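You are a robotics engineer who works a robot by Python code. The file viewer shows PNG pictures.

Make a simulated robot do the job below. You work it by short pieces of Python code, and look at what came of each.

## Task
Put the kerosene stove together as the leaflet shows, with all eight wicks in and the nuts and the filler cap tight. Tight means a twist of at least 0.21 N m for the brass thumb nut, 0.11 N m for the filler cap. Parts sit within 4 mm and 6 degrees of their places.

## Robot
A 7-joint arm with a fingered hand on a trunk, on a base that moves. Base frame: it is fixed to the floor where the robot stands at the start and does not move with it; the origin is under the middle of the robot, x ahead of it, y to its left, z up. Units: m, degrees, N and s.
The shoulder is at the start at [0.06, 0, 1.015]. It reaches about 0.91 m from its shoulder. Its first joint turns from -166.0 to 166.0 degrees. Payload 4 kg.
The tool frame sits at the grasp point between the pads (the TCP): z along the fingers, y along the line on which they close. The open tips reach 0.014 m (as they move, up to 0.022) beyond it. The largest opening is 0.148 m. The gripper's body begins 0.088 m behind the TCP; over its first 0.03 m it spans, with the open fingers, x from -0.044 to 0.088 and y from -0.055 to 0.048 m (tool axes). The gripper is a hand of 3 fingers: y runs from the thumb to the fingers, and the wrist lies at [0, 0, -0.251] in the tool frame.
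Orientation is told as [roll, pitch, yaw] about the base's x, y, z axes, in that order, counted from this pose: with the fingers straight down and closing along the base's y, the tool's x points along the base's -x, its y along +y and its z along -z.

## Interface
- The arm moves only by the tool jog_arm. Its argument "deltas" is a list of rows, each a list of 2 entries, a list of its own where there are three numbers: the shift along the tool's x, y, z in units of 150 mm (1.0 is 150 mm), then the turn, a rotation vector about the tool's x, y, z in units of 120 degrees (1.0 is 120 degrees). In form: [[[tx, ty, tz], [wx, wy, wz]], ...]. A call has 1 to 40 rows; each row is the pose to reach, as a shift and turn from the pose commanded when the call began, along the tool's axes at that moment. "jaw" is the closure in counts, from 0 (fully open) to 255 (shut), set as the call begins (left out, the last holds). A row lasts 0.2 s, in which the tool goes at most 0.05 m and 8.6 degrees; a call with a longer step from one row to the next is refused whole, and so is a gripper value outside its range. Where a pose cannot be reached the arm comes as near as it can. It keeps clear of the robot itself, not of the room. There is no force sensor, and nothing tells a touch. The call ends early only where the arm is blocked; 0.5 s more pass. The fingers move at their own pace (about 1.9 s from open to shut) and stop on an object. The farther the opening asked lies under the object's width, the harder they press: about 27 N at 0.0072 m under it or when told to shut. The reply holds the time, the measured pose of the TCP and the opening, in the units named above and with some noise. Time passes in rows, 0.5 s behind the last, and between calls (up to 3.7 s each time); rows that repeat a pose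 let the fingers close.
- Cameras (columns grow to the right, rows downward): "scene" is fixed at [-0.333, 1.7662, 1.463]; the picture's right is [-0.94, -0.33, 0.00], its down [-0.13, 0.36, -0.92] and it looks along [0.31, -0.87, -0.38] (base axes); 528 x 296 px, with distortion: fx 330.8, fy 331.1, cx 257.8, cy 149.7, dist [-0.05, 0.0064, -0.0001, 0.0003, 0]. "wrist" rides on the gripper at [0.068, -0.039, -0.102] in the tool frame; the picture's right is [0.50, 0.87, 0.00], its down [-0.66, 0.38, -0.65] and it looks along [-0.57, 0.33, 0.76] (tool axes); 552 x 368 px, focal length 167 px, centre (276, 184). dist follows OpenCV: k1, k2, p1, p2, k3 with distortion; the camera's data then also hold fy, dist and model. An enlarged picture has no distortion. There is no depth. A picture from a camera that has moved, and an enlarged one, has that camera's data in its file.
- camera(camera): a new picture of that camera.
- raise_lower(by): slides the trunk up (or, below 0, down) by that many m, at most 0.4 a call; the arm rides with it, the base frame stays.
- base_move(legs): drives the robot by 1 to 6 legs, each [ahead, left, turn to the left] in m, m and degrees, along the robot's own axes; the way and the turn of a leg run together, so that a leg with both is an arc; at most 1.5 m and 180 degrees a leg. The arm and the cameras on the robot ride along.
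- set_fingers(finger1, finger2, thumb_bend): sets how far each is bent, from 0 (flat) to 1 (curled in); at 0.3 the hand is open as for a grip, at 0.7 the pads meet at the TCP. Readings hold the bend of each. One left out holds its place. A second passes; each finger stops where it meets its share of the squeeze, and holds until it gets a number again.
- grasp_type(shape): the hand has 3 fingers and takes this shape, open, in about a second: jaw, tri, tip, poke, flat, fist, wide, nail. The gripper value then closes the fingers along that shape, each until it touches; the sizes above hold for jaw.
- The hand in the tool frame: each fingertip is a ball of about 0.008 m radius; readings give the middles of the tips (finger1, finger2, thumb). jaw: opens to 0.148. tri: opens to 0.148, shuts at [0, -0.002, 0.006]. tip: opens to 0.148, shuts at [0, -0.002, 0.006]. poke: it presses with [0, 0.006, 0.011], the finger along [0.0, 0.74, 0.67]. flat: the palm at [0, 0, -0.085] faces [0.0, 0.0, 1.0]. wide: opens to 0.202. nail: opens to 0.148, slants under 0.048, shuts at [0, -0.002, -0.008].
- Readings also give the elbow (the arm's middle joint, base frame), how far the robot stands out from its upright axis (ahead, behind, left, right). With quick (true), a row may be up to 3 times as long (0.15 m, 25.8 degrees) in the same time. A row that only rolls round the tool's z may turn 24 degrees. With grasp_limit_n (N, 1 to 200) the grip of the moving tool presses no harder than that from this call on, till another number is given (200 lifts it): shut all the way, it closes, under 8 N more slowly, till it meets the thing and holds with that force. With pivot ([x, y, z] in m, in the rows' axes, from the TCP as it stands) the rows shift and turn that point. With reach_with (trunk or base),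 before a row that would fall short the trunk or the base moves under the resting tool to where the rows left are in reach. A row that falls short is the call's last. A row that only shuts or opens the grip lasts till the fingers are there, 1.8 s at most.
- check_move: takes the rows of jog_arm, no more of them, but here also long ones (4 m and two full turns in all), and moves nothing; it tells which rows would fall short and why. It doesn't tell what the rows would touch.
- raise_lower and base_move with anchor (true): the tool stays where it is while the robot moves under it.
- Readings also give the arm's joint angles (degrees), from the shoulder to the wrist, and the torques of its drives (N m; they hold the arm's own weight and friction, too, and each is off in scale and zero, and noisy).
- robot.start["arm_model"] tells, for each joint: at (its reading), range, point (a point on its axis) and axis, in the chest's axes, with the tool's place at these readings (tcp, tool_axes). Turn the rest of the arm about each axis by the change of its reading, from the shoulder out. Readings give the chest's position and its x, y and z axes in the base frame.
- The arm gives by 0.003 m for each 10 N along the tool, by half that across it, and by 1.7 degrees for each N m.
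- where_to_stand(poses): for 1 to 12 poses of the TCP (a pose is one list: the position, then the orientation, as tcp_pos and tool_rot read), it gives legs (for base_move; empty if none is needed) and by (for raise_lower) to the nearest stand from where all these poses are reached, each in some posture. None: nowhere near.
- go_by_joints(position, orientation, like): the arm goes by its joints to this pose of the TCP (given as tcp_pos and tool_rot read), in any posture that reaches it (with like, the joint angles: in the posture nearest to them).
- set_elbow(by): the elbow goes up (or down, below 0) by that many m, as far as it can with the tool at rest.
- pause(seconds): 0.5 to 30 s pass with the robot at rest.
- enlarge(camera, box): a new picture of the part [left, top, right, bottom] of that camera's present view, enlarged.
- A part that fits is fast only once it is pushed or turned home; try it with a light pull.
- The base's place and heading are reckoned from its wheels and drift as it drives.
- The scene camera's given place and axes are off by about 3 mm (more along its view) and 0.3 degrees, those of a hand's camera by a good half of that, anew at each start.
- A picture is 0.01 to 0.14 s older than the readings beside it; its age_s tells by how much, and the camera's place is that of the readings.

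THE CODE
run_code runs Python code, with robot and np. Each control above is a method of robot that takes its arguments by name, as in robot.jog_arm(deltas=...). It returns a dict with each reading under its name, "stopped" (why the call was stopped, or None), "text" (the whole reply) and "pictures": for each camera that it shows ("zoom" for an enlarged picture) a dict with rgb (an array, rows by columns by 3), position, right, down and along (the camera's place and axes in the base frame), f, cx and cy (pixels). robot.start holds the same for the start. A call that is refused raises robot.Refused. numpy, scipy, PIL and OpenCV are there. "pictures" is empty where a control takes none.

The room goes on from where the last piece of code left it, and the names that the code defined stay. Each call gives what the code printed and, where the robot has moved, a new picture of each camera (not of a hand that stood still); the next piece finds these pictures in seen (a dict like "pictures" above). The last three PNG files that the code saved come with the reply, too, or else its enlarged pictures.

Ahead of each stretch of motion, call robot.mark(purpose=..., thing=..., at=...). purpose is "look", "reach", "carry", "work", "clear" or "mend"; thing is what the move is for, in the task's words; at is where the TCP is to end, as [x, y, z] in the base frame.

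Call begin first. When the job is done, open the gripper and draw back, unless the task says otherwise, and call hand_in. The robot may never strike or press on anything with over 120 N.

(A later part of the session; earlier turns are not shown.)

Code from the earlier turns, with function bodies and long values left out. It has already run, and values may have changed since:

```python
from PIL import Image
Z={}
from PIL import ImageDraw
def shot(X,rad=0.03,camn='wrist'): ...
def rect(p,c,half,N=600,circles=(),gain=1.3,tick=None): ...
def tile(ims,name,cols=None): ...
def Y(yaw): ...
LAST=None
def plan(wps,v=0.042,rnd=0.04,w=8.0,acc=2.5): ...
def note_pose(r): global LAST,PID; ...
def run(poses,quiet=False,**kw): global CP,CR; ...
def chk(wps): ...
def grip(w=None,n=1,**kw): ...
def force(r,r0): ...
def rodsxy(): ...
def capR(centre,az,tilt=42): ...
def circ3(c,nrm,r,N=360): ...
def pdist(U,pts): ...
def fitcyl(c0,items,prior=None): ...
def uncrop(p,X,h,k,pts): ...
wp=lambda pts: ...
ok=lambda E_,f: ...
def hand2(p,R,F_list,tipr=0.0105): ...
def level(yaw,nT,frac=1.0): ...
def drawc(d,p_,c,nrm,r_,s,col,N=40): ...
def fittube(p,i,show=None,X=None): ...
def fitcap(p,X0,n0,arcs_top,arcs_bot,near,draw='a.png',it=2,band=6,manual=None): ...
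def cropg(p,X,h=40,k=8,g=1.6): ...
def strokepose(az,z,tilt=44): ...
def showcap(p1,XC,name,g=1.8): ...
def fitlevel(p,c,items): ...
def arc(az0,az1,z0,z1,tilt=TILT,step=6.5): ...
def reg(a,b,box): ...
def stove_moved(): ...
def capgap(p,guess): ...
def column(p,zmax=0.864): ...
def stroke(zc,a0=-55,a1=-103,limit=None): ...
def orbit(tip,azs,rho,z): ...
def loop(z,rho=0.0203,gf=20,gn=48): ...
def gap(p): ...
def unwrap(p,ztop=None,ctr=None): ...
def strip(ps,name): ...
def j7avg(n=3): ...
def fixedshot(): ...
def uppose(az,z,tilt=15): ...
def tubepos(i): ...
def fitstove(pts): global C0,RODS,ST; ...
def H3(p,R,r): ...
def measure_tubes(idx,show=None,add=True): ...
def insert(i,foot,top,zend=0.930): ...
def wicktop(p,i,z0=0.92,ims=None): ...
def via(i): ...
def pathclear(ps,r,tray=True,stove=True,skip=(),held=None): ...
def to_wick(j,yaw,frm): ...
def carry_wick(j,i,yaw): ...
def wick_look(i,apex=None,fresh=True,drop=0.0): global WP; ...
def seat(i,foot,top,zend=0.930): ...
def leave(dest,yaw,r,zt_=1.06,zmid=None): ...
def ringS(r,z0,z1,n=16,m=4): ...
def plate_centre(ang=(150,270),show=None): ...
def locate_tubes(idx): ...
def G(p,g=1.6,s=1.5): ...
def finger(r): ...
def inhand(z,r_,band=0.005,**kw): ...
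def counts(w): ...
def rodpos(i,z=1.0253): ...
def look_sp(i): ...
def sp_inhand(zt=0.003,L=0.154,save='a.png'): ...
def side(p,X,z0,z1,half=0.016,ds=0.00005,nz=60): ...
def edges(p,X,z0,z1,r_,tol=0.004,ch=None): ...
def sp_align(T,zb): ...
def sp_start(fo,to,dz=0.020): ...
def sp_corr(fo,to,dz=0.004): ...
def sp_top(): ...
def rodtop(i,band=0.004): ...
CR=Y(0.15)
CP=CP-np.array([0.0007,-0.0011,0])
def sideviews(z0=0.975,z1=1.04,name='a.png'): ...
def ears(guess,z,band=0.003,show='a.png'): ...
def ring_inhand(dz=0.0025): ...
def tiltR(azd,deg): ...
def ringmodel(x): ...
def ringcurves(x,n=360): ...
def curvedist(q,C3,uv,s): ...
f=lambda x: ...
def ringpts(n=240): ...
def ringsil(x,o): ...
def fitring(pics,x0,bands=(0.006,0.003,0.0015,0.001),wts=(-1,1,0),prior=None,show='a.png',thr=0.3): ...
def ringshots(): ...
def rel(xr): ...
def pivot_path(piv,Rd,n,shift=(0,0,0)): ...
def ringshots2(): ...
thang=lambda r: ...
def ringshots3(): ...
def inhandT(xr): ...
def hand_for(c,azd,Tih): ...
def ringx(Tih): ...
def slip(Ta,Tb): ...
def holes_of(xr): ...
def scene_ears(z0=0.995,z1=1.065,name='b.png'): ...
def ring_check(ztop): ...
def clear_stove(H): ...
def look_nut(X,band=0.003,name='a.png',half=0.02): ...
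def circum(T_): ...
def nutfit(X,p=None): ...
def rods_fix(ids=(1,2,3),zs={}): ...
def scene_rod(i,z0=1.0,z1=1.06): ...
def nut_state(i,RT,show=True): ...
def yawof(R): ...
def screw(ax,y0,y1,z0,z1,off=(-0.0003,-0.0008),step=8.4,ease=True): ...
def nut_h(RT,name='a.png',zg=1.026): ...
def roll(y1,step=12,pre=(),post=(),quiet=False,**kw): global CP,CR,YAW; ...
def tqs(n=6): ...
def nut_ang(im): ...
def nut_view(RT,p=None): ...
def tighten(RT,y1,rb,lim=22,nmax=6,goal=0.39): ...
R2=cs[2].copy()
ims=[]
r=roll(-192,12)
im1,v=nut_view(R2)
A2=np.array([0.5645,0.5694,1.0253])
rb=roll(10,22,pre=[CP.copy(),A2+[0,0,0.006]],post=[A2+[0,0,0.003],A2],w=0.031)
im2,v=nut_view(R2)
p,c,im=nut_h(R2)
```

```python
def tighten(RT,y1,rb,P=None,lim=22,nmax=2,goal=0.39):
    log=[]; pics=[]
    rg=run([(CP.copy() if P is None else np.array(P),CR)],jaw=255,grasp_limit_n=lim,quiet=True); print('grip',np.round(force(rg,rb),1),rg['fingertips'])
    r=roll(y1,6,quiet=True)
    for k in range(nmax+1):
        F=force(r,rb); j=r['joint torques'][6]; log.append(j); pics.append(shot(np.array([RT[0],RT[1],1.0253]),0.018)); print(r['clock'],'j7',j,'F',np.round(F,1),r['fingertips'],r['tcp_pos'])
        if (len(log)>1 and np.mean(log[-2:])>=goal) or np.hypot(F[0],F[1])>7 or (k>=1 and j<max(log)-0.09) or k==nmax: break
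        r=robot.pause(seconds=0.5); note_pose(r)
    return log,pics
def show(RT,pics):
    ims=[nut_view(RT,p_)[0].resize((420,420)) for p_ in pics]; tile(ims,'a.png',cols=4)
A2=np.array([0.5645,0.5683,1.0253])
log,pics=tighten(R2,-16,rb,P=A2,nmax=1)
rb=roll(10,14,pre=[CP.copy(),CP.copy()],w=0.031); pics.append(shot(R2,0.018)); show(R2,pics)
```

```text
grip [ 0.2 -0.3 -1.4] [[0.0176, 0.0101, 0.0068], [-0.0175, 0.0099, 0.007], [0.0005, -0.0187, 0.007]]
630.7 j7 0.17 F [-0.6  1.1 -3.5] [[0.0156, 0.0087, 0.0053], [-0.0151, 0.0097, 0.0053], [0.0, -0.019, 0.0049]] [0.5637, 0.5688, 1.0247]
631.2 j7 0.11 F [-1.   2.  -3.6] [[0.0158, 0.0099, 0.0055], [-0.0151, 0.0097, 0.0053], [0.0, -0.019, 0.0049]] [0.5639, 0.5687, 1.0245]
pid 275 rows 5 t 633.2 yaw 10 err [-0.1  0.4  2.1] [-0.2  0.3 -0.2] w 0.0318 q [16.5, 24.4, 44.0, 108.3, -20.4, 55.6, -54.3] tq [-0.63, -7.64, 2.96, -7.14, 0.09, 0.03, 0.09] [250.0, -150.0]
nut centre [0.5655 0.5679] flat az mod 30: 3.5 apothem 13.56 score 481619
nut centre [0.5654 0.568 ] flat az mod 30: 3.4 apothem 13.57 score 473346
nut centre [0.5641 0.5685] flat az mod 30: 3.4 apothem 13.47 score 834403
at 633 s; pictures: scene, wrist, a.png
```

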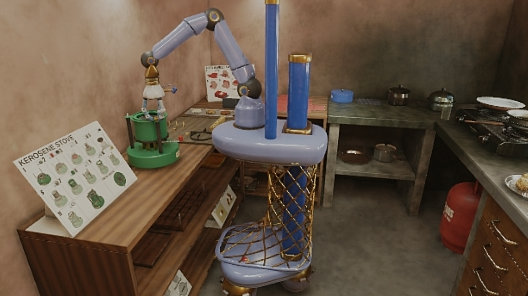

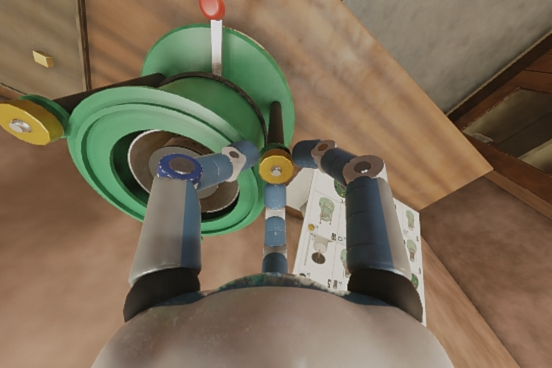

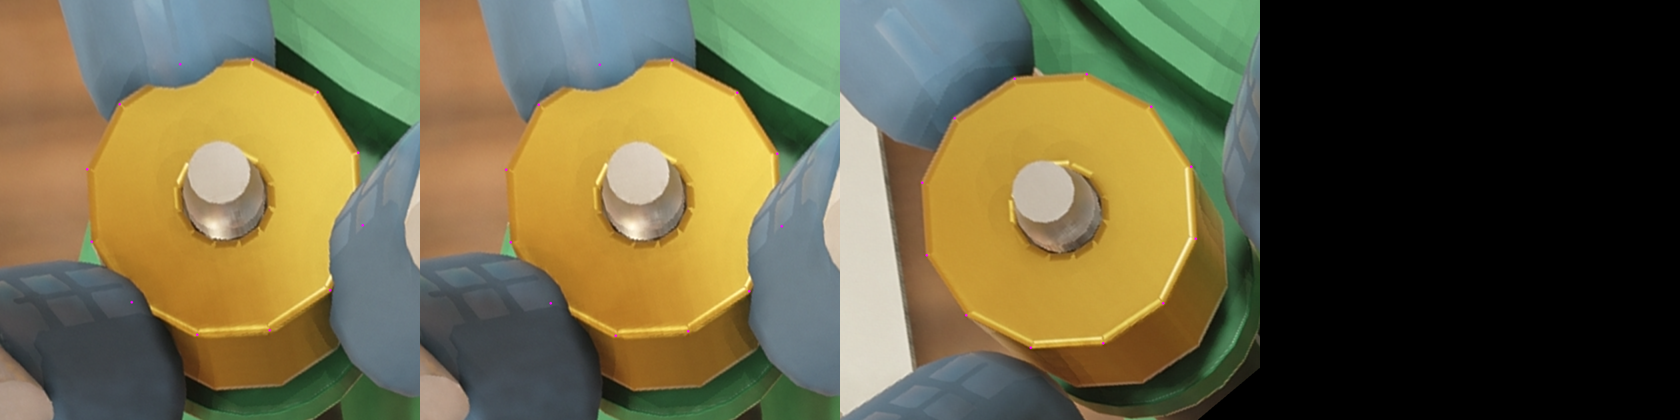

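```python
A2=np.array([0.5645,0.5684,1.0250])
log,pics=tighten(R2,-17,rb,P=A2,nmax=1)
rb=roll(10,14,pre=[CP.copy(),CP.copy()],w=0.031); pics.append(shot(R2,0.018)); show(R2,pics)
```

```text
grip [ 0.2 -0.  -6.4] [[0.016, 0.0087, 0.0055], [-0.0162, 0.0087, 0.0048], [0.0001, -0.0184, 0.005]]
636.7 j7 0.12 F [ 1.1 -1.6 -4.5] [[0.0169, 0.0089, 0.006], [-0.0161, 0.0096, 0.0049], [0.0001, -0.0184, 0.005]] [0.5653, 0.5668, 1.0246]
637.2 j7 0.1 F [ 2.  -0.7 -5.3] [[0.0169, 0.0089, 0.006], [-0.0161, 0.0096, 0.0049], [0.0001, -0.0184, 0.005]] [0.5645, 0.567, 1.025]
pid 279 rows 5 t 639.3 yaw 10 err [-0.3 -0.4  1.2] [-0.2  0.3 -0.1] w 0.0304 q [17.0, 24.3, 44.6, 108.4, -20.5, 55.9, -54.1] tq [-0.37, -7.91, 2.84, -7.07, 0.14, 0.1, 0.14] [250.0, -150.0]
nut centre [0.5643 0.5687] flat az mod 30: 9.4 apothem 13.56 score 441885
nut centre [0.5643 0.569 ] flat az mod 30: 9.2 apothem 13.54 score 433440
nut centre [0.5651 0.5683] flat az mod 30: 9.8 apothem 13.40 score 870002
at 639 s; pictures: scene, wrist, a.png
```

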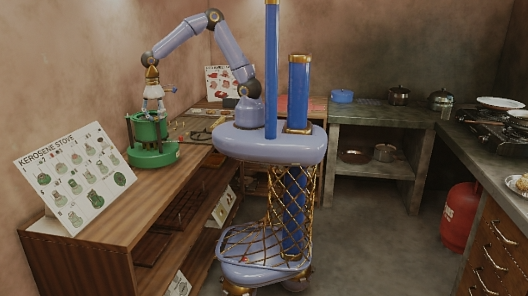

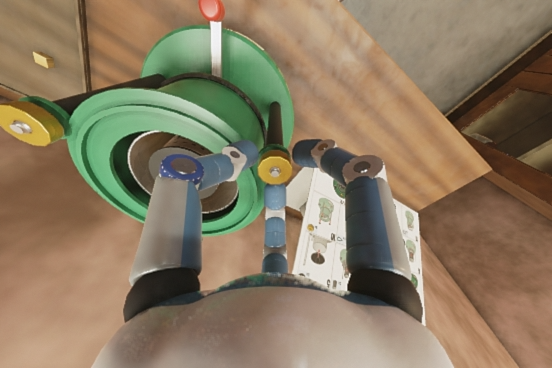

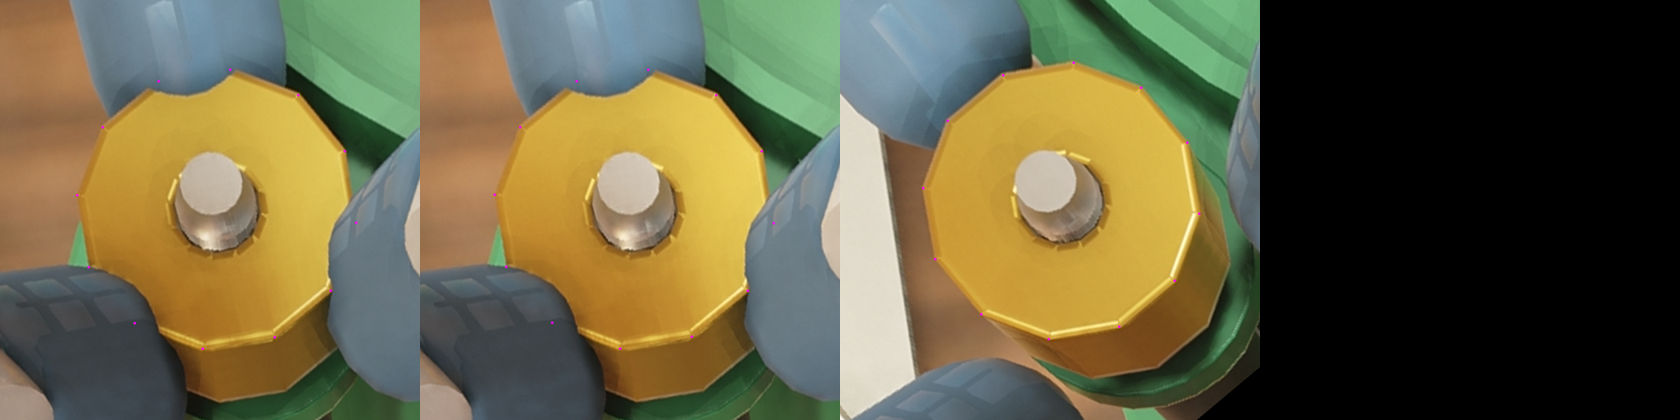

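```python
p,c,im=nut_h(R2)
def scene_big(i,z0=0.995,z1=1.035,half=0.022,ds=0.00005):
    s_=shot(rodpos(i,1.012),0.02,'scene'); I,s,z,e=side(s_,rodpos(i),z0,z1,half=half,ds=ds,nz=int((z1-z0)/ds)); im=Image.fromarray(np.clip(I*1.6,0,255).astype(np.uint8)); d=ImageDraw.Draw(im)
    for zz in np.arange(z0,z1,0.002): y=(z1-zz)/ds; d.line([0,y,12,y],fill=(255,255,0)); d.text((14,y-5),'%.3f'%zz,fill=(255,255,0))
    return im
tile([scene_big(2),scene_big(3)],'b.png')
p3=shot(rodpos(3,1.012),0.025); Image.fromarray(p3['rgb']).resize((1104,736)).save('c.png')
```

```text
tip [0.5651 0.5683 1.0253] 0.00297 116 mm of height per mm of shift 1.31
at 639 s; pictures: a.png, b.png, c.png
```

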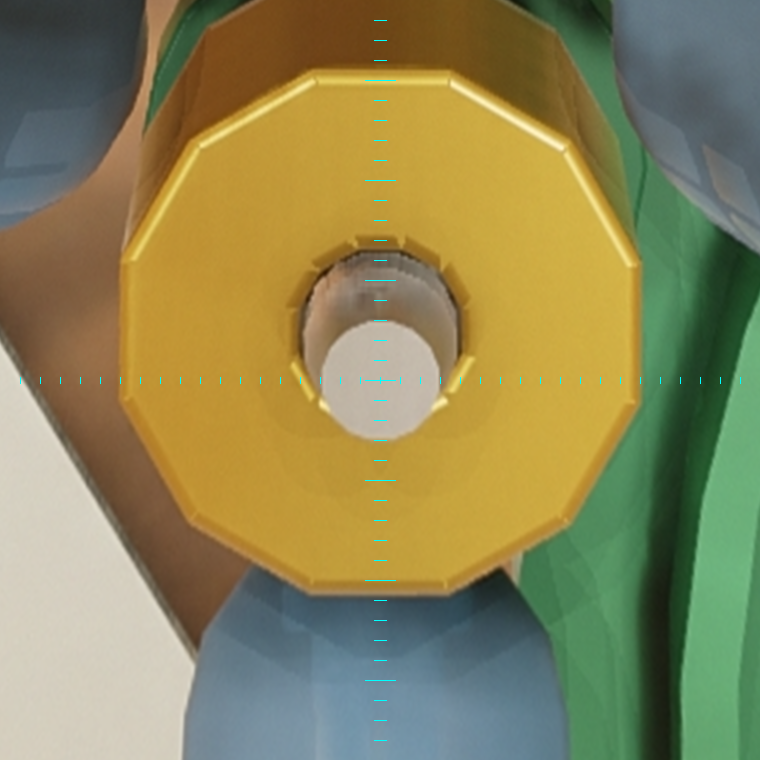

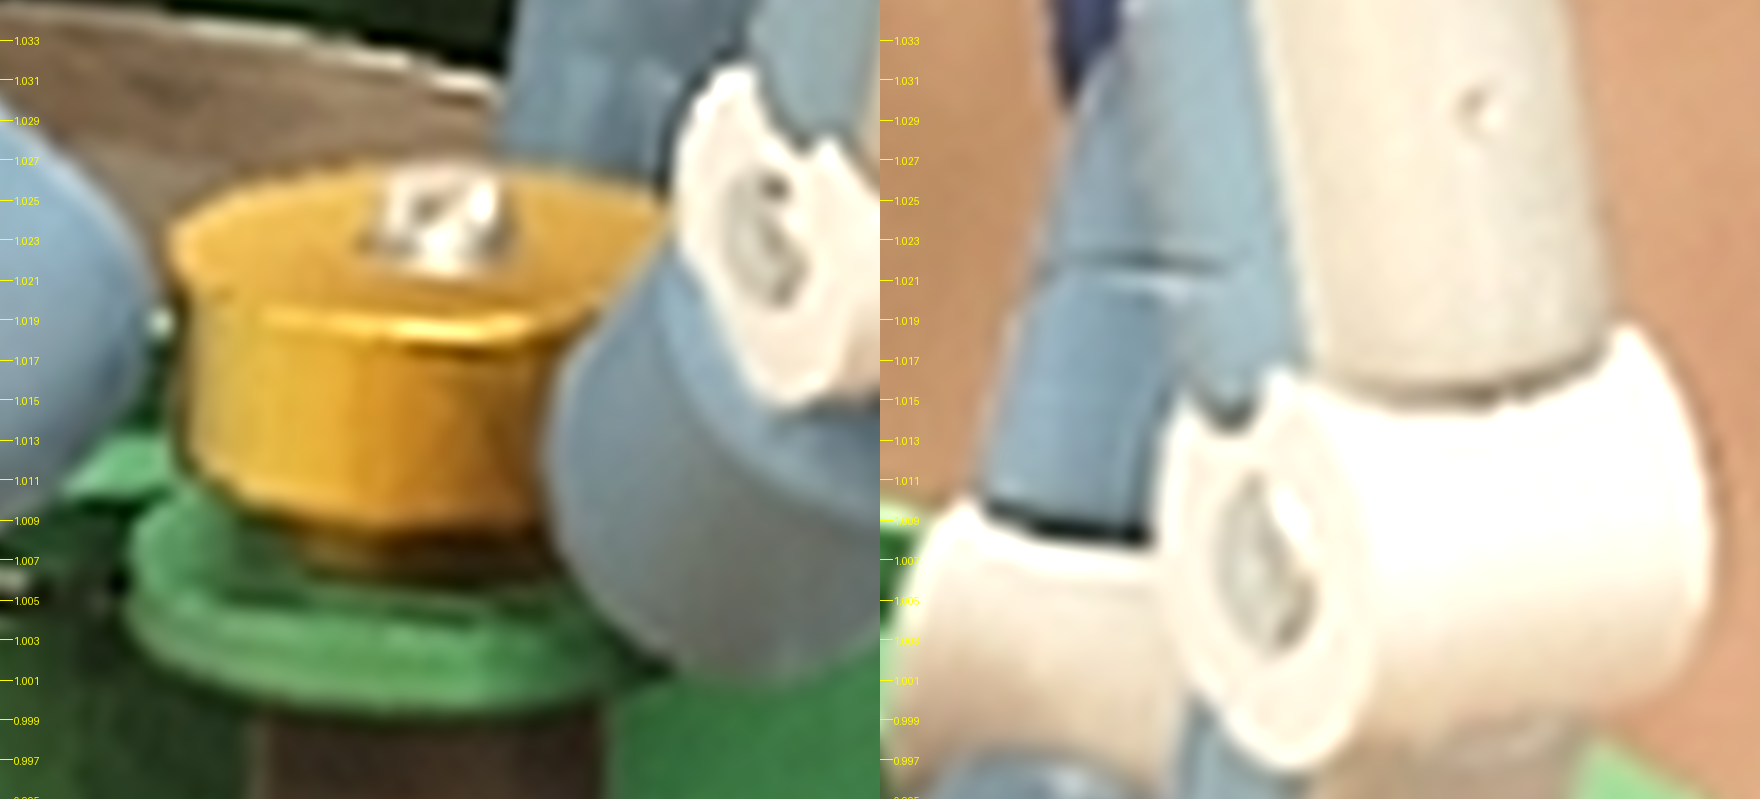

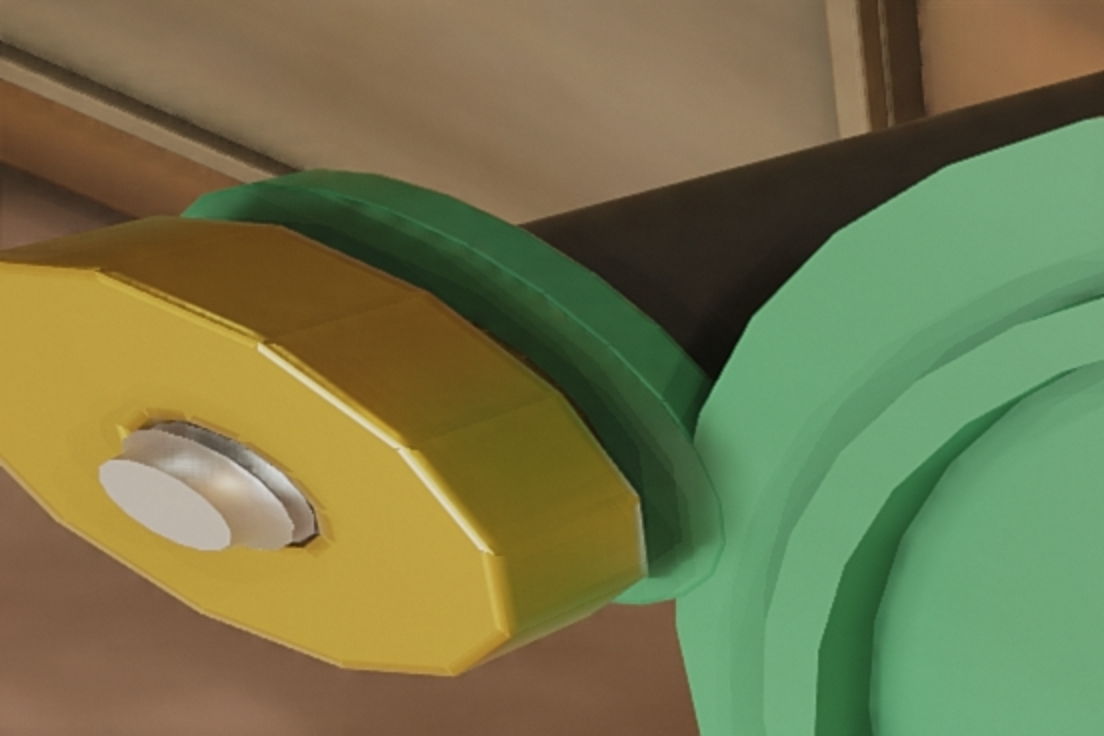

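```python
A2=np.array([0.5647,0.5684,1.0250])
allp=[]
log,pics=tighten(R2,-17,rb,P=A2,nmax=1)
rb=roll(10,14,pre=[CP.copy(),CP.copy()],w=0.031); pics.append(shot(R2,0.018)); allp+=pics
log,pics=tighten(R2,-17,rb,P=A2,nmax=2)
rr=grip(0.031,n=2,quiet=True); pics.append(shot(R2,0.018)); allp+=pics; show(R2,allp)
```

```text
grip [-0.9 -1.3 -5.1] [[0.016, 0.0084, 0.0055], [-0.0158, 0.01, 0.0059], [-0.0005, -0.0172, 0.0061]]
641.9 j7 0.19 F [-2.9 -0.9 -6.8] [[0.0168, 0.0076, 0.0055], [-0.0151, 0.0113, 0.0045], [0.0004, -0.017, 0.0049]] [0.5646, 0.568, 1.0258]
642.4 j7 0.22 F [-3.  -0.5 -7.6] [[0.0174, 0.0078, 0.0044], [-0.0161, 0.0095, 0.005], [0.0004, -0.017, 0.0049]] [0.5645, 0.568, 1.0258]
pid 283 rows 5 t 645.2 yaw 10 err [-0.5 -0.1  0.5] [-0.3  0.   0.2] w 0.0296 q [17.7, 24.7, 45.6, 108.4, -21.4, 55.8, -53.6] tq [-0.36, -7.83, 2.8, -7.7, 0.13, 0.13, 0.09] [250.0, -150.0]
grip [ 0.2 -0.7 -1.5] [[0.0159, 0.0097, 0.0058], [-0.0159, 0.0076, 0.0058], [0.0, -0.0169, 0.0054]]
647.8 j7 0.29 F [ 2.1 -2.1 -0.2] [[0.0178, 0.0082, 0.0061], [-0.0144, 0.0105, 0.0047], [0.0, -0.0169, 0.0054]] [0.5656, 0.5675, 1.024]
648.3 j7 0.24 F [ 2.  -1.9 -0.9] [[0.0178, 0.0082, 0.0061], [-0.0137, 0.009, 0.0054], [0.0, -0.0169, 0.0054]] [0.5655, 0.5676, 1.024]
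648.8 j7 0.31 F [ 1.8 -2.1 -1.4] [[0.0176, 0.0088, 0.0056], [-0.0137, 0.009, 0.0054], [0.0, -0.0169, 0.0054]] [0.5653, 0.5675, 1.0239]
nut centre [0.5656 0.5686] flat az mod 30: 16.9 apothem 13.49 score 415383
nut centre [0.5657 0.5685] flat az mod 30: 16.3 apothem 13.50 score 412263
nut centre [0.5644 0.5684] flat az mod 30: 15.3 apothem 13.41 score 841043
nut centre [0.5637 0.5694] flat az mod 30: 28.0 apothem 13.55 score 429934
nut centre [0.5639 0.5693] flat az mod 30: 27.0 apothem 13.55 score 444460
nut centre [0.5641 0.5693] flat az mod 30: 25.9 apothem 13.58 score 419838
nut centre [0.5644 0.5683] flat az mod 30: 26.8 apothem 13.48 score 709669
at 650 s; pictures: scene, wrist, a.png
```

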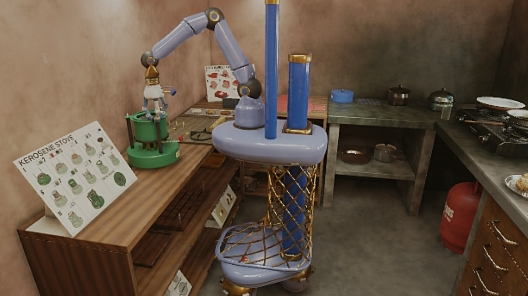

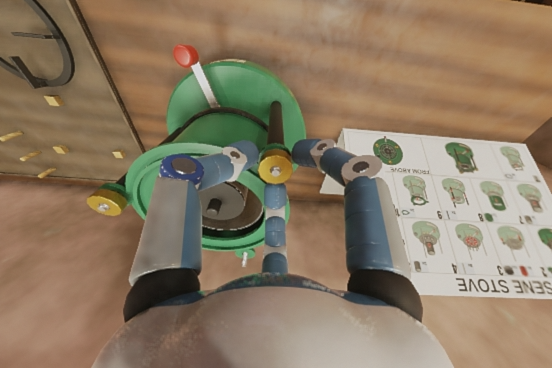

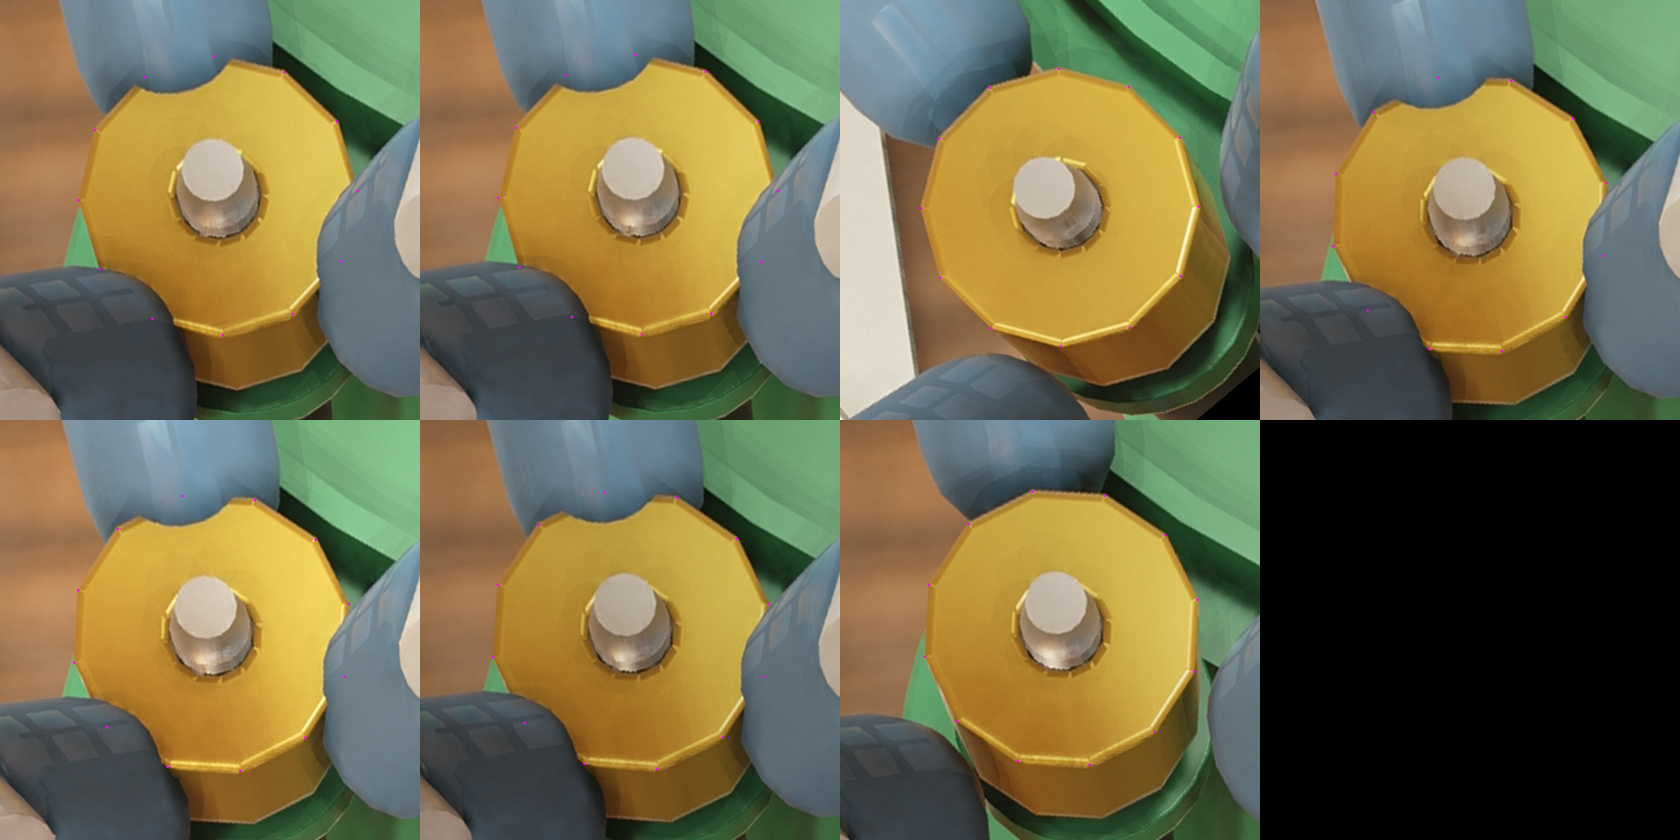

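```python
rb=roll(10,14)
log,pics=tighten(R2,-18,rb,P=A2,nmax=3)
rr=grip(0.031,n=2,quiet=True); pics.append(shot(R2,0.018)); show(R2,pics)
```

```text
pid 289 rows 3 t 651.4 yaw 10 err [0.  0.2 0.1] [-0.3  0.   0.2] w 0.0302 q [16.9, 24.6, 44.6, 108.3, -21.0, 55.6, -53.9] tq [0.34, -8.42, 3.18, -7.64, 0.22, 0.18, 0.06] [250.0, -150.0]
grip [-1.5 -0.3  0.8] [[0.0161, 0.0101, 0.0061], [-0.0158, 0.0094, 0.0045], [0.0003, -0.0179, 0.0056]]
654.0 j7 0.31 F [ 1.8 -0.2  0.3] [[0.0181, 0.0066, 0.0057], [-0.0124, 0.0115, 0.0034], [0.0, -0.0178, 0.0052]] [0.5659, 0.5683, 1.024]
654.5 j7 0.3 F [1.4 0.7 0.4] [[0.017, 0.0082, 0.0066], [-0.0133, 0.0103, 0.0051], [0.0, -0.0178, 0.0052]] [0.5656, 0.5686, 1.024]
655.0 j7 0.37 F [-0.3  0.3 -0.4] [[0.0162, 0.0089, 0.006], [-0.0137, 0.0103, 0.0047], [0.0, -0.0176, 0.0061]] [0.5657, 0.5698, 1.0243]
655.5 j7 0.36 F [-0.5  1.  -0.8] [[0.0153, 0.0101, 0.005], [-0.0133, 0.01, 0.005], [0.0, -0.0176, 0.0061]] [0.5655, 0.5702, 1.0243]
nut centre [0.5639 0.5685] flat az mod 30: 17.0 apothem 13.57 score 437567
nut centre [0.5642 0.5682] flat az mod 30: 13.8 apothem 13.56 score 441625
nut centre [0.5643 0.5679] flat az mod 30: 11.9 apothem 13.57 score 439204
nut centre [0.5644 0.5674] flat az mod 30: 10.4 apothem 13.57 score 449759
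nut centre [0.5638 0.5679] flat az mod 30: 11.4 apothem 13.47 score 776487
at 657 s; pictures: scene, wrist, a.png
```

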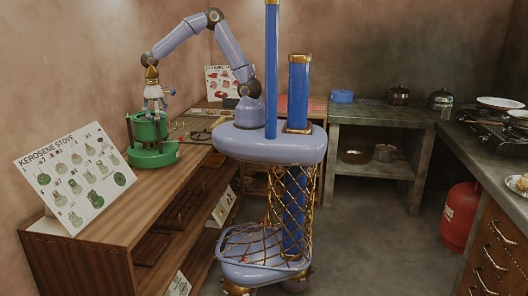

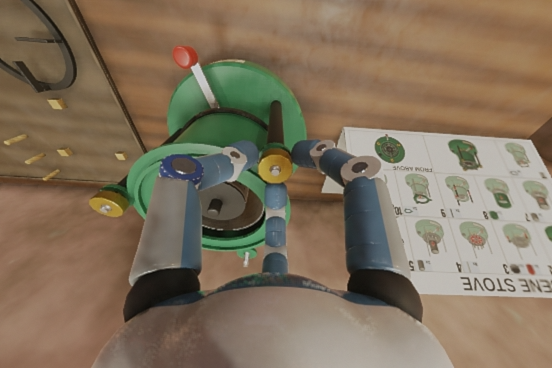

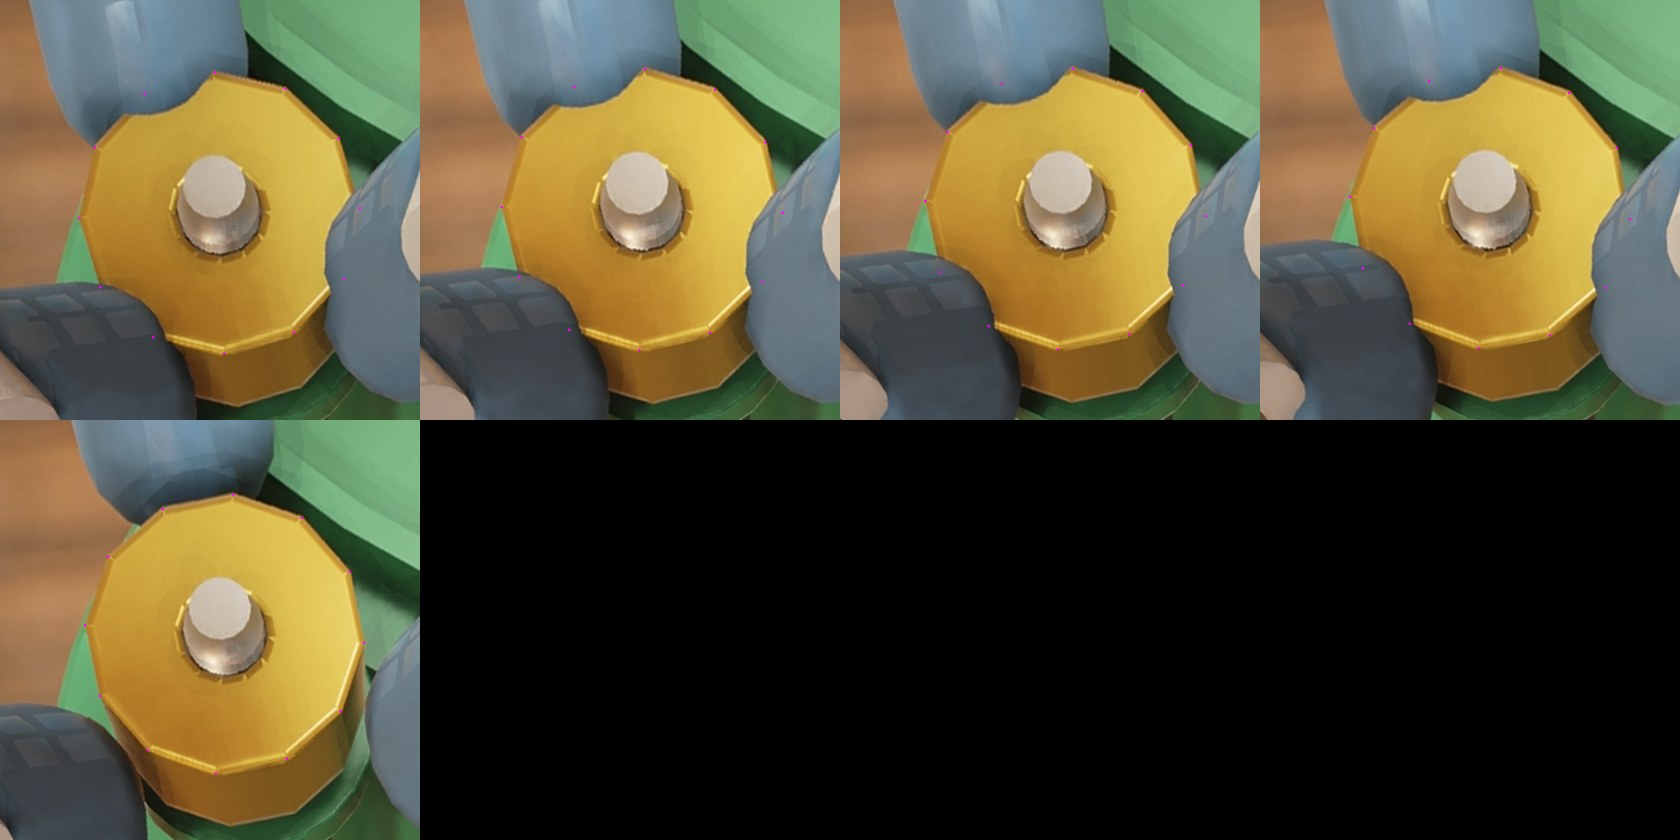

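```python
NA=np.array([0.5404,-0.0724,0.7995]); nB=np.array([np.cos(np.radians(7.5)),np.sin(np.radians(7.5)),0])
Hh=NA-nB*0.015+[0,0,0.04]
wps=[(CP+[0,0,0.04],Y(-18),0.015),(np.array([0.56,0.36,1.075]),Y(-35)),(np.array([0.53,0.02,0.93]),Y(-72)),(Hh,Y(-82.5),0.025)]
ps=plan(wps,rnd=0.07); print(len(ps),pathclear(ps[3:],0.026,held=(np.zeros((0,3)),np.zeros(0))),chk(wps))
robot.mark(purpose='reach',thing='third brass thumb nut',at=(NA-nB*0.015+[0,0,0.005]).tolist())
r0=run(ps,w=0.036); YAW=-82.5
imA,vA,cA,cA2=nut_at(NA)
pA=shot(NA+[0.005,0,0],0.05); Z['nutA3']=pA
i1=rect(pA,np.array([*(NA[:2]+[0.005,0]),cA2[2]+0.013]),0.05,N=630,gain=1.1,tick=0.002)
i2=rect(pA,np.array([*(NA[:2]+[-0.01,0]),cA2[2]-0.0143]),0.05,N=630,gain=1.4,tick=0.002)
tile([imA,i1,i2],'a.png')
```

```text
24 (17.7, 'block') every row is in reach
fingertips at the last pose, as now bent (base frame): [[0.535, -0.054, 0.836], [0.54, -0.093, 0.836], [0.503, -0.078, 0.836]]
pid 296 rows 24 t 662.2 CP [ 0.5255 -0.0744  0.8395] err [ 1.4 -1.9  3.2] [-0.1 -0.   0.3] w 0.036 q [65.2, 56.3, 5.1, 78.1, -6.0, 45.6, -57.0] tq [-0.73, -13.6, 1.08, -6.95, 0.14, 0.09, 0.09] trunk 0.019
nut centre [ 0.5401 -0.0731] flat az mod 30: 4.8 apothem 13.55 score 618371
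  scaled [ 0.5399 -0.0729  0.8   ]
at 662 s; pictures: scene, wrist, a.png
```

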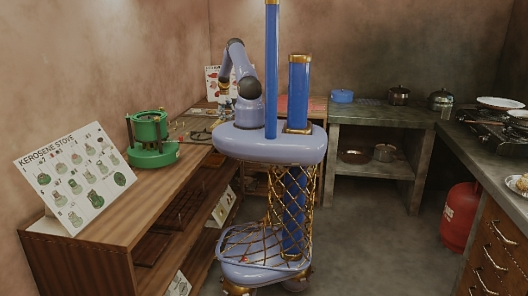

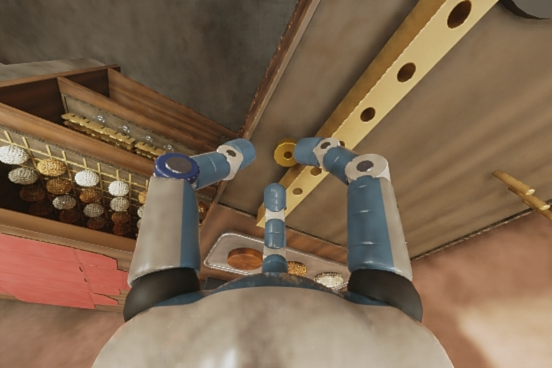

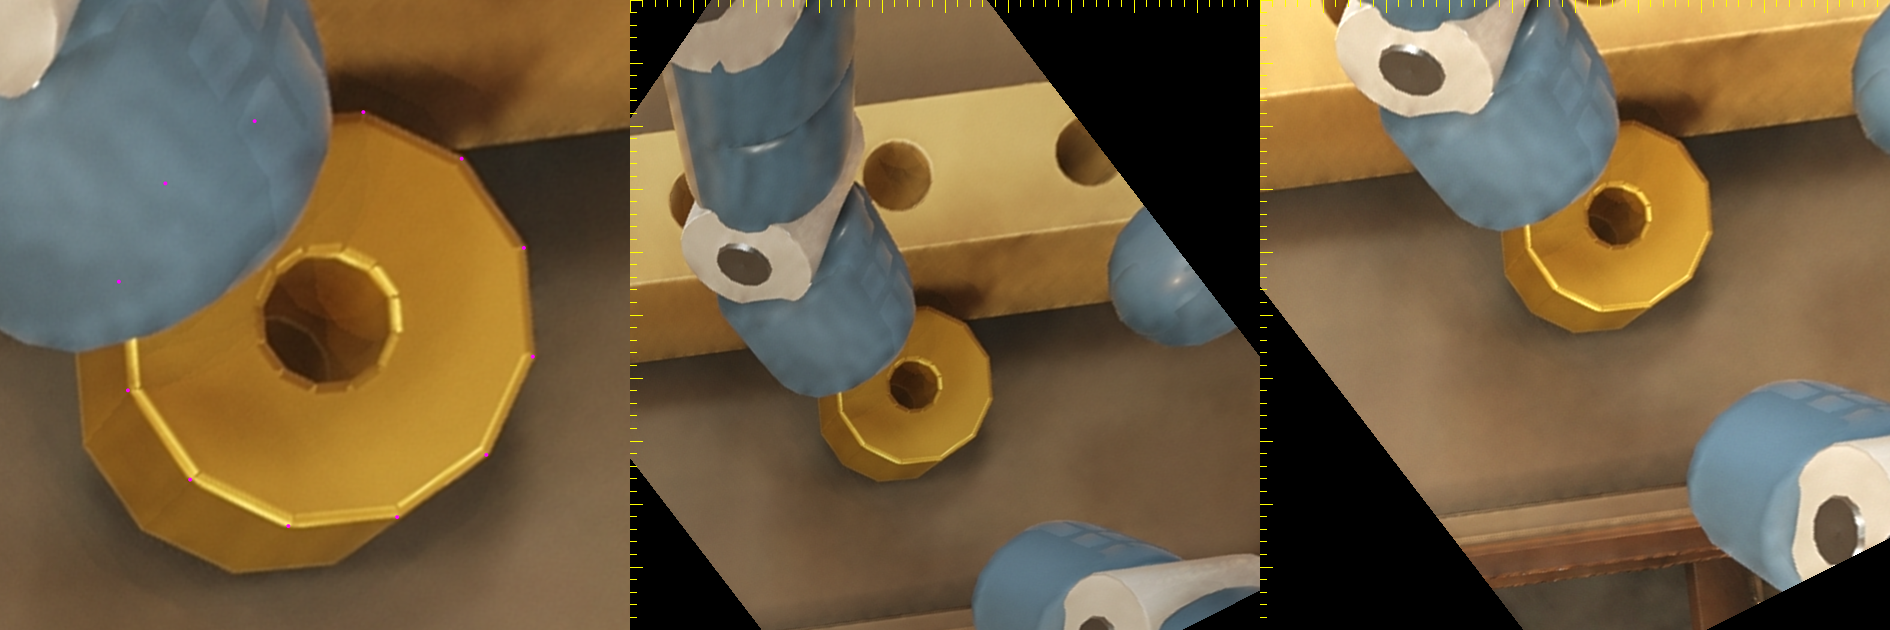

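```python
NA=np.array([0.5400,-0.0730,0.800])
P=NA-nB*0.0152+[0,0,0.0055]
r1=run(plan([(P+[0,0,0.014],CR,0.012),(P,CR,0.004)])); print(np.round(force(r1,r0),1))
im1,v,c,c2=nut_at(NA)
r2=grip(0.0275,grasp_limit_n=5); print(np.round(force(r2,r1),1),r2['fingertips'])
im2,v,c,c2=nut_at(NA); tile([im1,im2],'a.png')
```

```text
pid 297 rows 7 t 663.8 CP [ 0.5249 -0.075   0.8055] err [ 0.9 -1.9  1.6] [-0.2 -0.   0.4] w 0.036 q [65.0, 60.2, 4.7, 77.1, -6.2, 42.7, -57.0] tq [0.13, -13.35, 1.55, -6.51, 0.14, 0.05, 0.04] trunk 0.019
[0.1 0.2 0.9]
nut centre [ 0.5395 -0.0727] flat az mod 30: 4.8 apothem 13.39 score 784701
  scaled [ 0.5401 -0.0732  0.7991]
pid 298 rows 1 t 664.7 CP [ 0.5249 -0.075   0.8055] err [ 1.  -1.9  1.2] [-0.2 -0.   0.4] w 0.03 q [65.0, 60.3, 4.7, 77.1, -6.2, 42.7, -57.0] tq [-0.03, -13.58, 1.44, -7.19, 0.18, 0.11, 0.04] trunk 0.019
[ 0.  -0.2 -1.3] [[0.0183, 0.0092, 0.0049], [-0.0184, 0.0086, 0.0044], [0.0001, -0.0178, 0.004]]
nut centre [ 0.5372 -0.0741] flat az mod 30: 7.0 apothem 13.27 score 501128
  scaled [ 0.5382 -0.0752  0.7982]
at 665 s; pictures: scene, wrist, a.png
```

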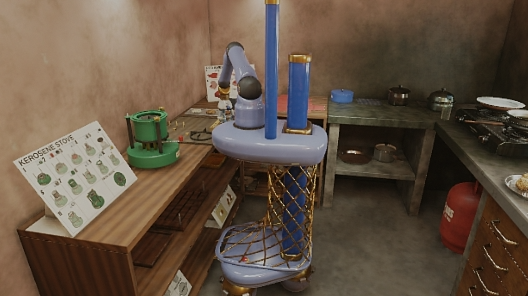

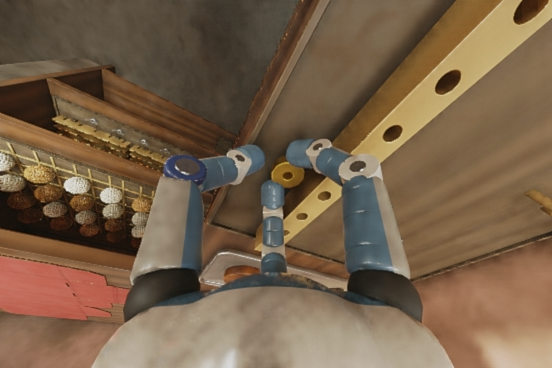

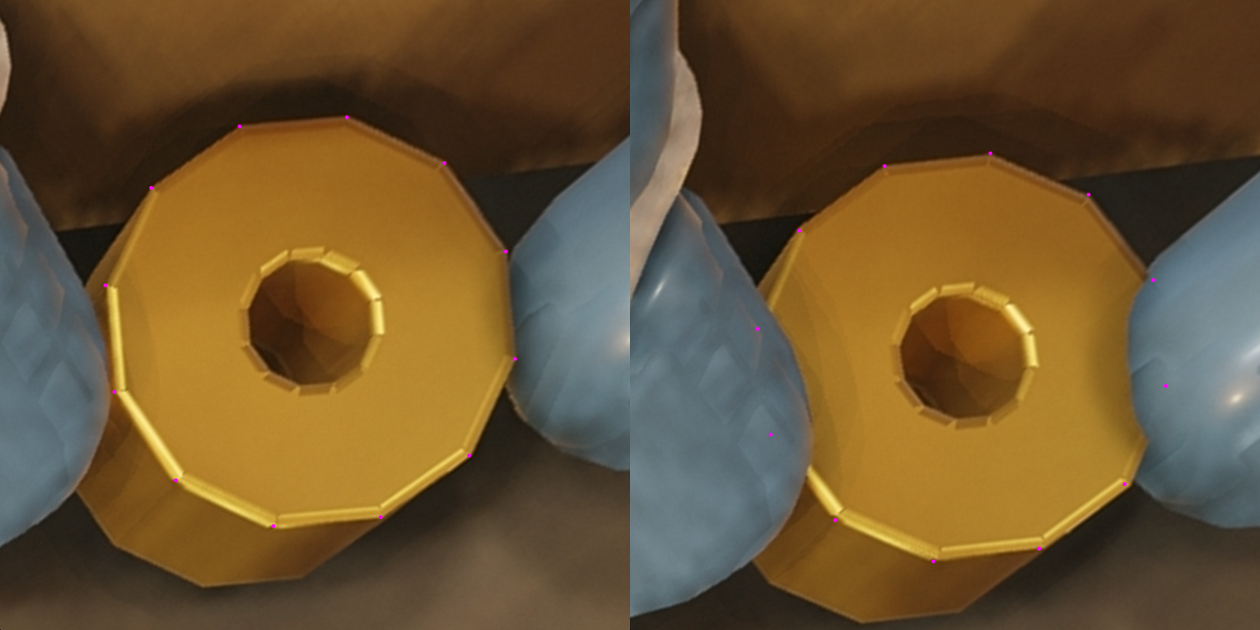

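```python
P2=CP-nB*0.0205+[0,0,0.0004]
robot.mark(purpose='work',thing='third brass thumb nut',at=P2.tolist())
r3=run(plan([(P2,CR,0.005)])); print(np.round(force(r3,r1),1),r3['fingertips'])
im2,v,c,c2=nut_at(np.array([0.5375,-0.0745,0.7991])-nB*0.0205); im2.save('a.png'); print((c-CP)*1e3)
```

```text
pid 299 rows 6 t 666.5 CP [ 0.5046 -0.0777  0.8059] err [-0.7 -1.1  1.7] [-0.3 -0.1  0.3] w 0.0276 q [67.1, 58.8, 4.8, 80.5, -6.4, 40.8, -58.6] tq [-0.13, -13.33, 1.27, -6.72, 0.16, 0.18, 0.05] trunk 0.019
[ 0.3 -0.4 -0.7] [[0.0191, 0.0106, 0.006], [-0.0176, 0.0109, 0.0061], [-0.0001, -0.0214, 0.006]]
nut centre [ 0.5194 -0.0742] flat az mod 30: 27.9 apothem 13.49 score 18657
  scaled [ 0.5195 -0.0742  0.799 ]
[14.7904  3.5097 -6.8   ]
at 666 s; pictures: scene, wrist, a.png
```

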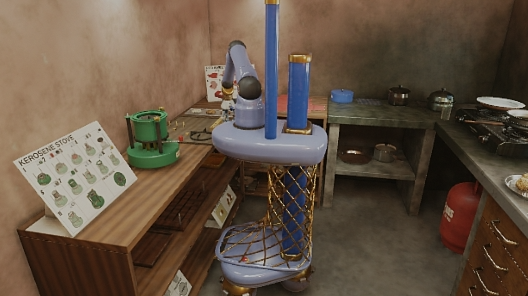

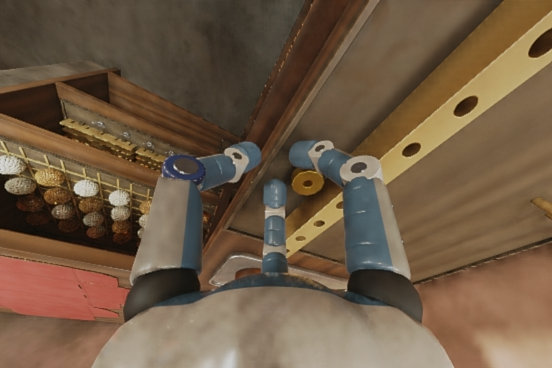

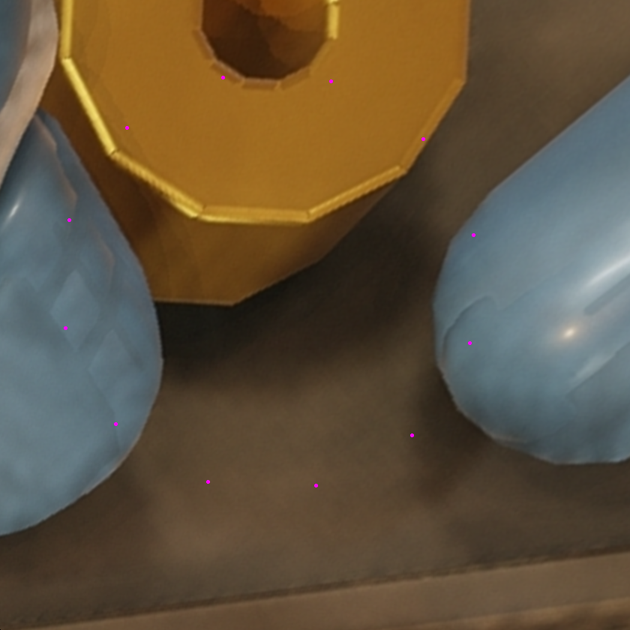

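```python
im2,v,c,c2=nut_at(np.array([0.5375,-0.0735,0.7991])); im2.save('a.png'); print(LAST['bend'])
```

```text
nut centre [ 0.5371 -0.0739] flat az mod 30: 26.9 apothem 13.56 score 749926
  scaled [ 0.5368 -0.0736  0.7996]
[0.63, 0.63, 0.62]
at 666 s; pictures: a.png
```

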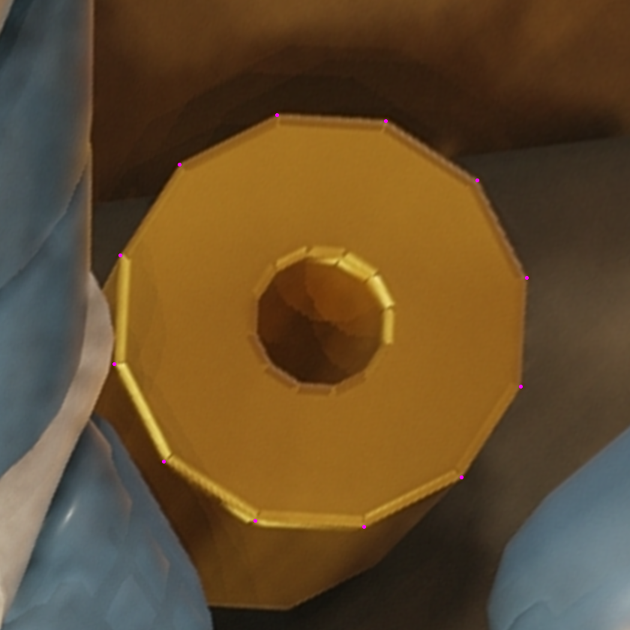

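```python
P=np.array([0.5250,-0.0747,0.8052])
robot.mark(purpose='mend',thing='third brass thumb nut',at=P.tolist())
r1=run([(CP,CR)]+plan([(P,CR,0.007)]),w=0.039); print(np.round(force(r1,r3),1))
im1,v,c,c2=nut_at(np.array([0.537,-0.0738,0.7993]))
r2=robot.set_fingers(finger1=0.67,finger2=0.67); note_pose(r2); print(np.round(force(r2,r1),1),r2['fingertips'],r2['bend'])
im2,v,c,c2=nut_at(np.array([0.536,-0.0738,0.7993])); tile([im1,im2],'a.png')
```

```text
pid 300 rows 6 t 668.3 CP [ 0.525  -0.0747  0.8052] err [ 0.3 -2.2  3.7] [-0.3 -0.1  0.3] w 0.0396 q [65.0, 60.2, 4.7, 77.2, -6.2, 42.6, -57.0] tq [0.26, -13.93, 1.55, -6.65, 0.18, 0.13, 0.03] trunk 0.019
[-0.1  0.1 -0.5]
nut centre [ 0.5363 -0.0726] flat az mod 30: 26.7 apothem 13.47 score 780572
  scaled [ 0.5364 -0.0727  0.7991]
[ 0.1 -0.1  1. ] [[0.0207, 0.0108, 0.0059], [-0.02, 0.013, 0.0061], [-0.0002, -0.0273, 0.0058]] [0.61, 0.62, 0.59]
nut centre [ 0.5354 -0.0727] flat az mod 30: 0.1 apothem 13.46 score 608317
  scaled [ 0.5356 -0.0729  0.799 ]
at 670 s; pictures: scene, wrist, a.png
```

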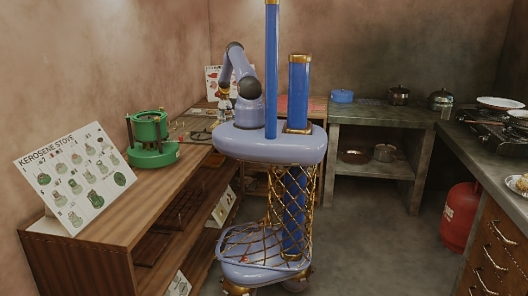

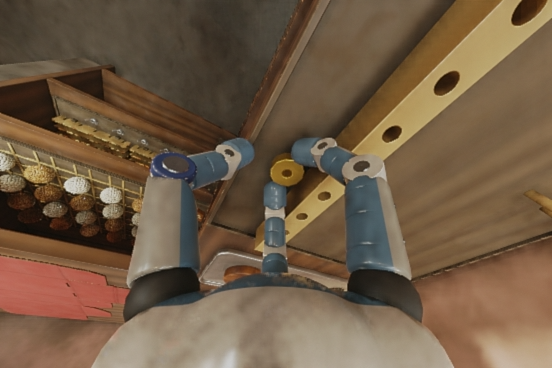

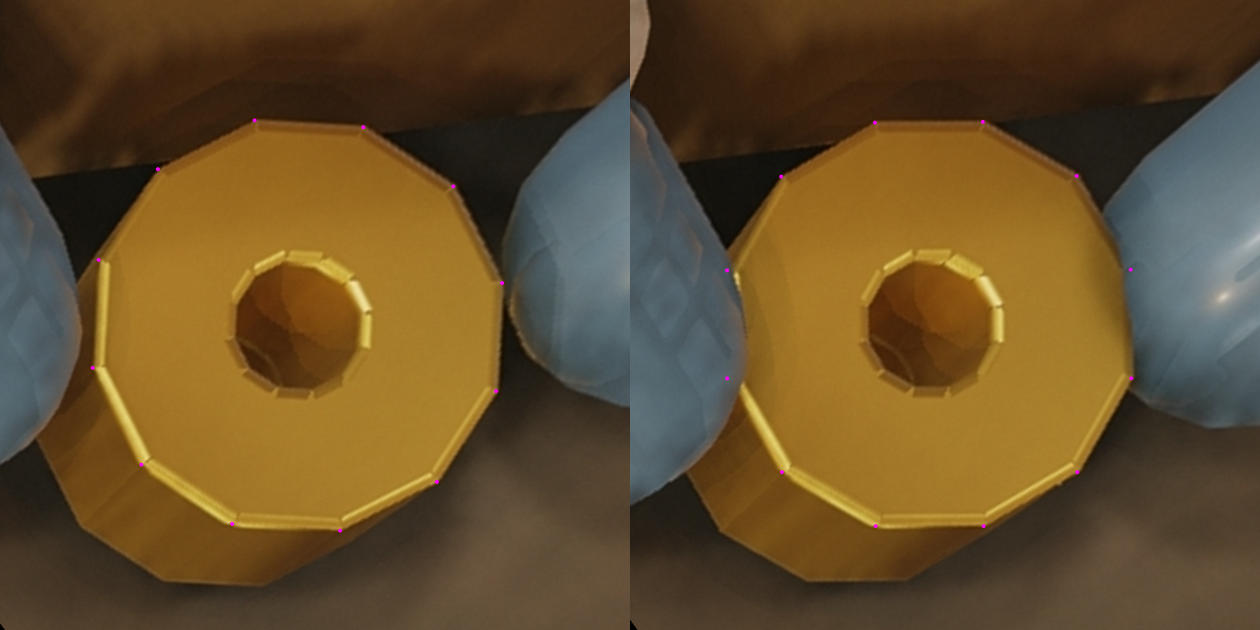

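```python
P2=CP-nB*0.019+[0,0,0.0003]
robot.mark(purpose='work',thing='third brass thumb nut',at=P2.tolist())
r3=run(plan([(P2,CR,0.005)])); print(np.round(force(r3,r1),1),r3['fingertips'])
im2,v,c,c2=nut_at(np.array([0.5355,-0.0728,0.7991])-nB*0.019); im2.save('a.png'); print((c-CP)*1e3)
```

```text
pid 302 rows 6 t 671.2 CP [ 0.5062 -0.0772  0.8055] err [-1.1 -0.6  3.1] [-0.3 -0.1  0.3] w 0.0266 q [66.8, 58.9, 4.8, 80.2, -6.4, 40.9, -58.5] tq [-0.34, -13.33, 1.21, -6.99, 0.13, 0.2, 0.1] trunk 0.019
[ 0.1 -0.1  0.2] [[0.0211, 0.0099, 0.0069], [-0.0196, 0.0098, 0.0076], [-0.0002, -0.0273, 0.0058]]
nut centre [ 0.5192 -0.0752] flat az mod 30: 13.1 apothem 13.48 score 576477
  scaled [ 0.5193 -0.0753  0.7989]
[13.0177  1.9596 -6.4   ]
at 671 s; pictures: scene, wrist, a.png
```

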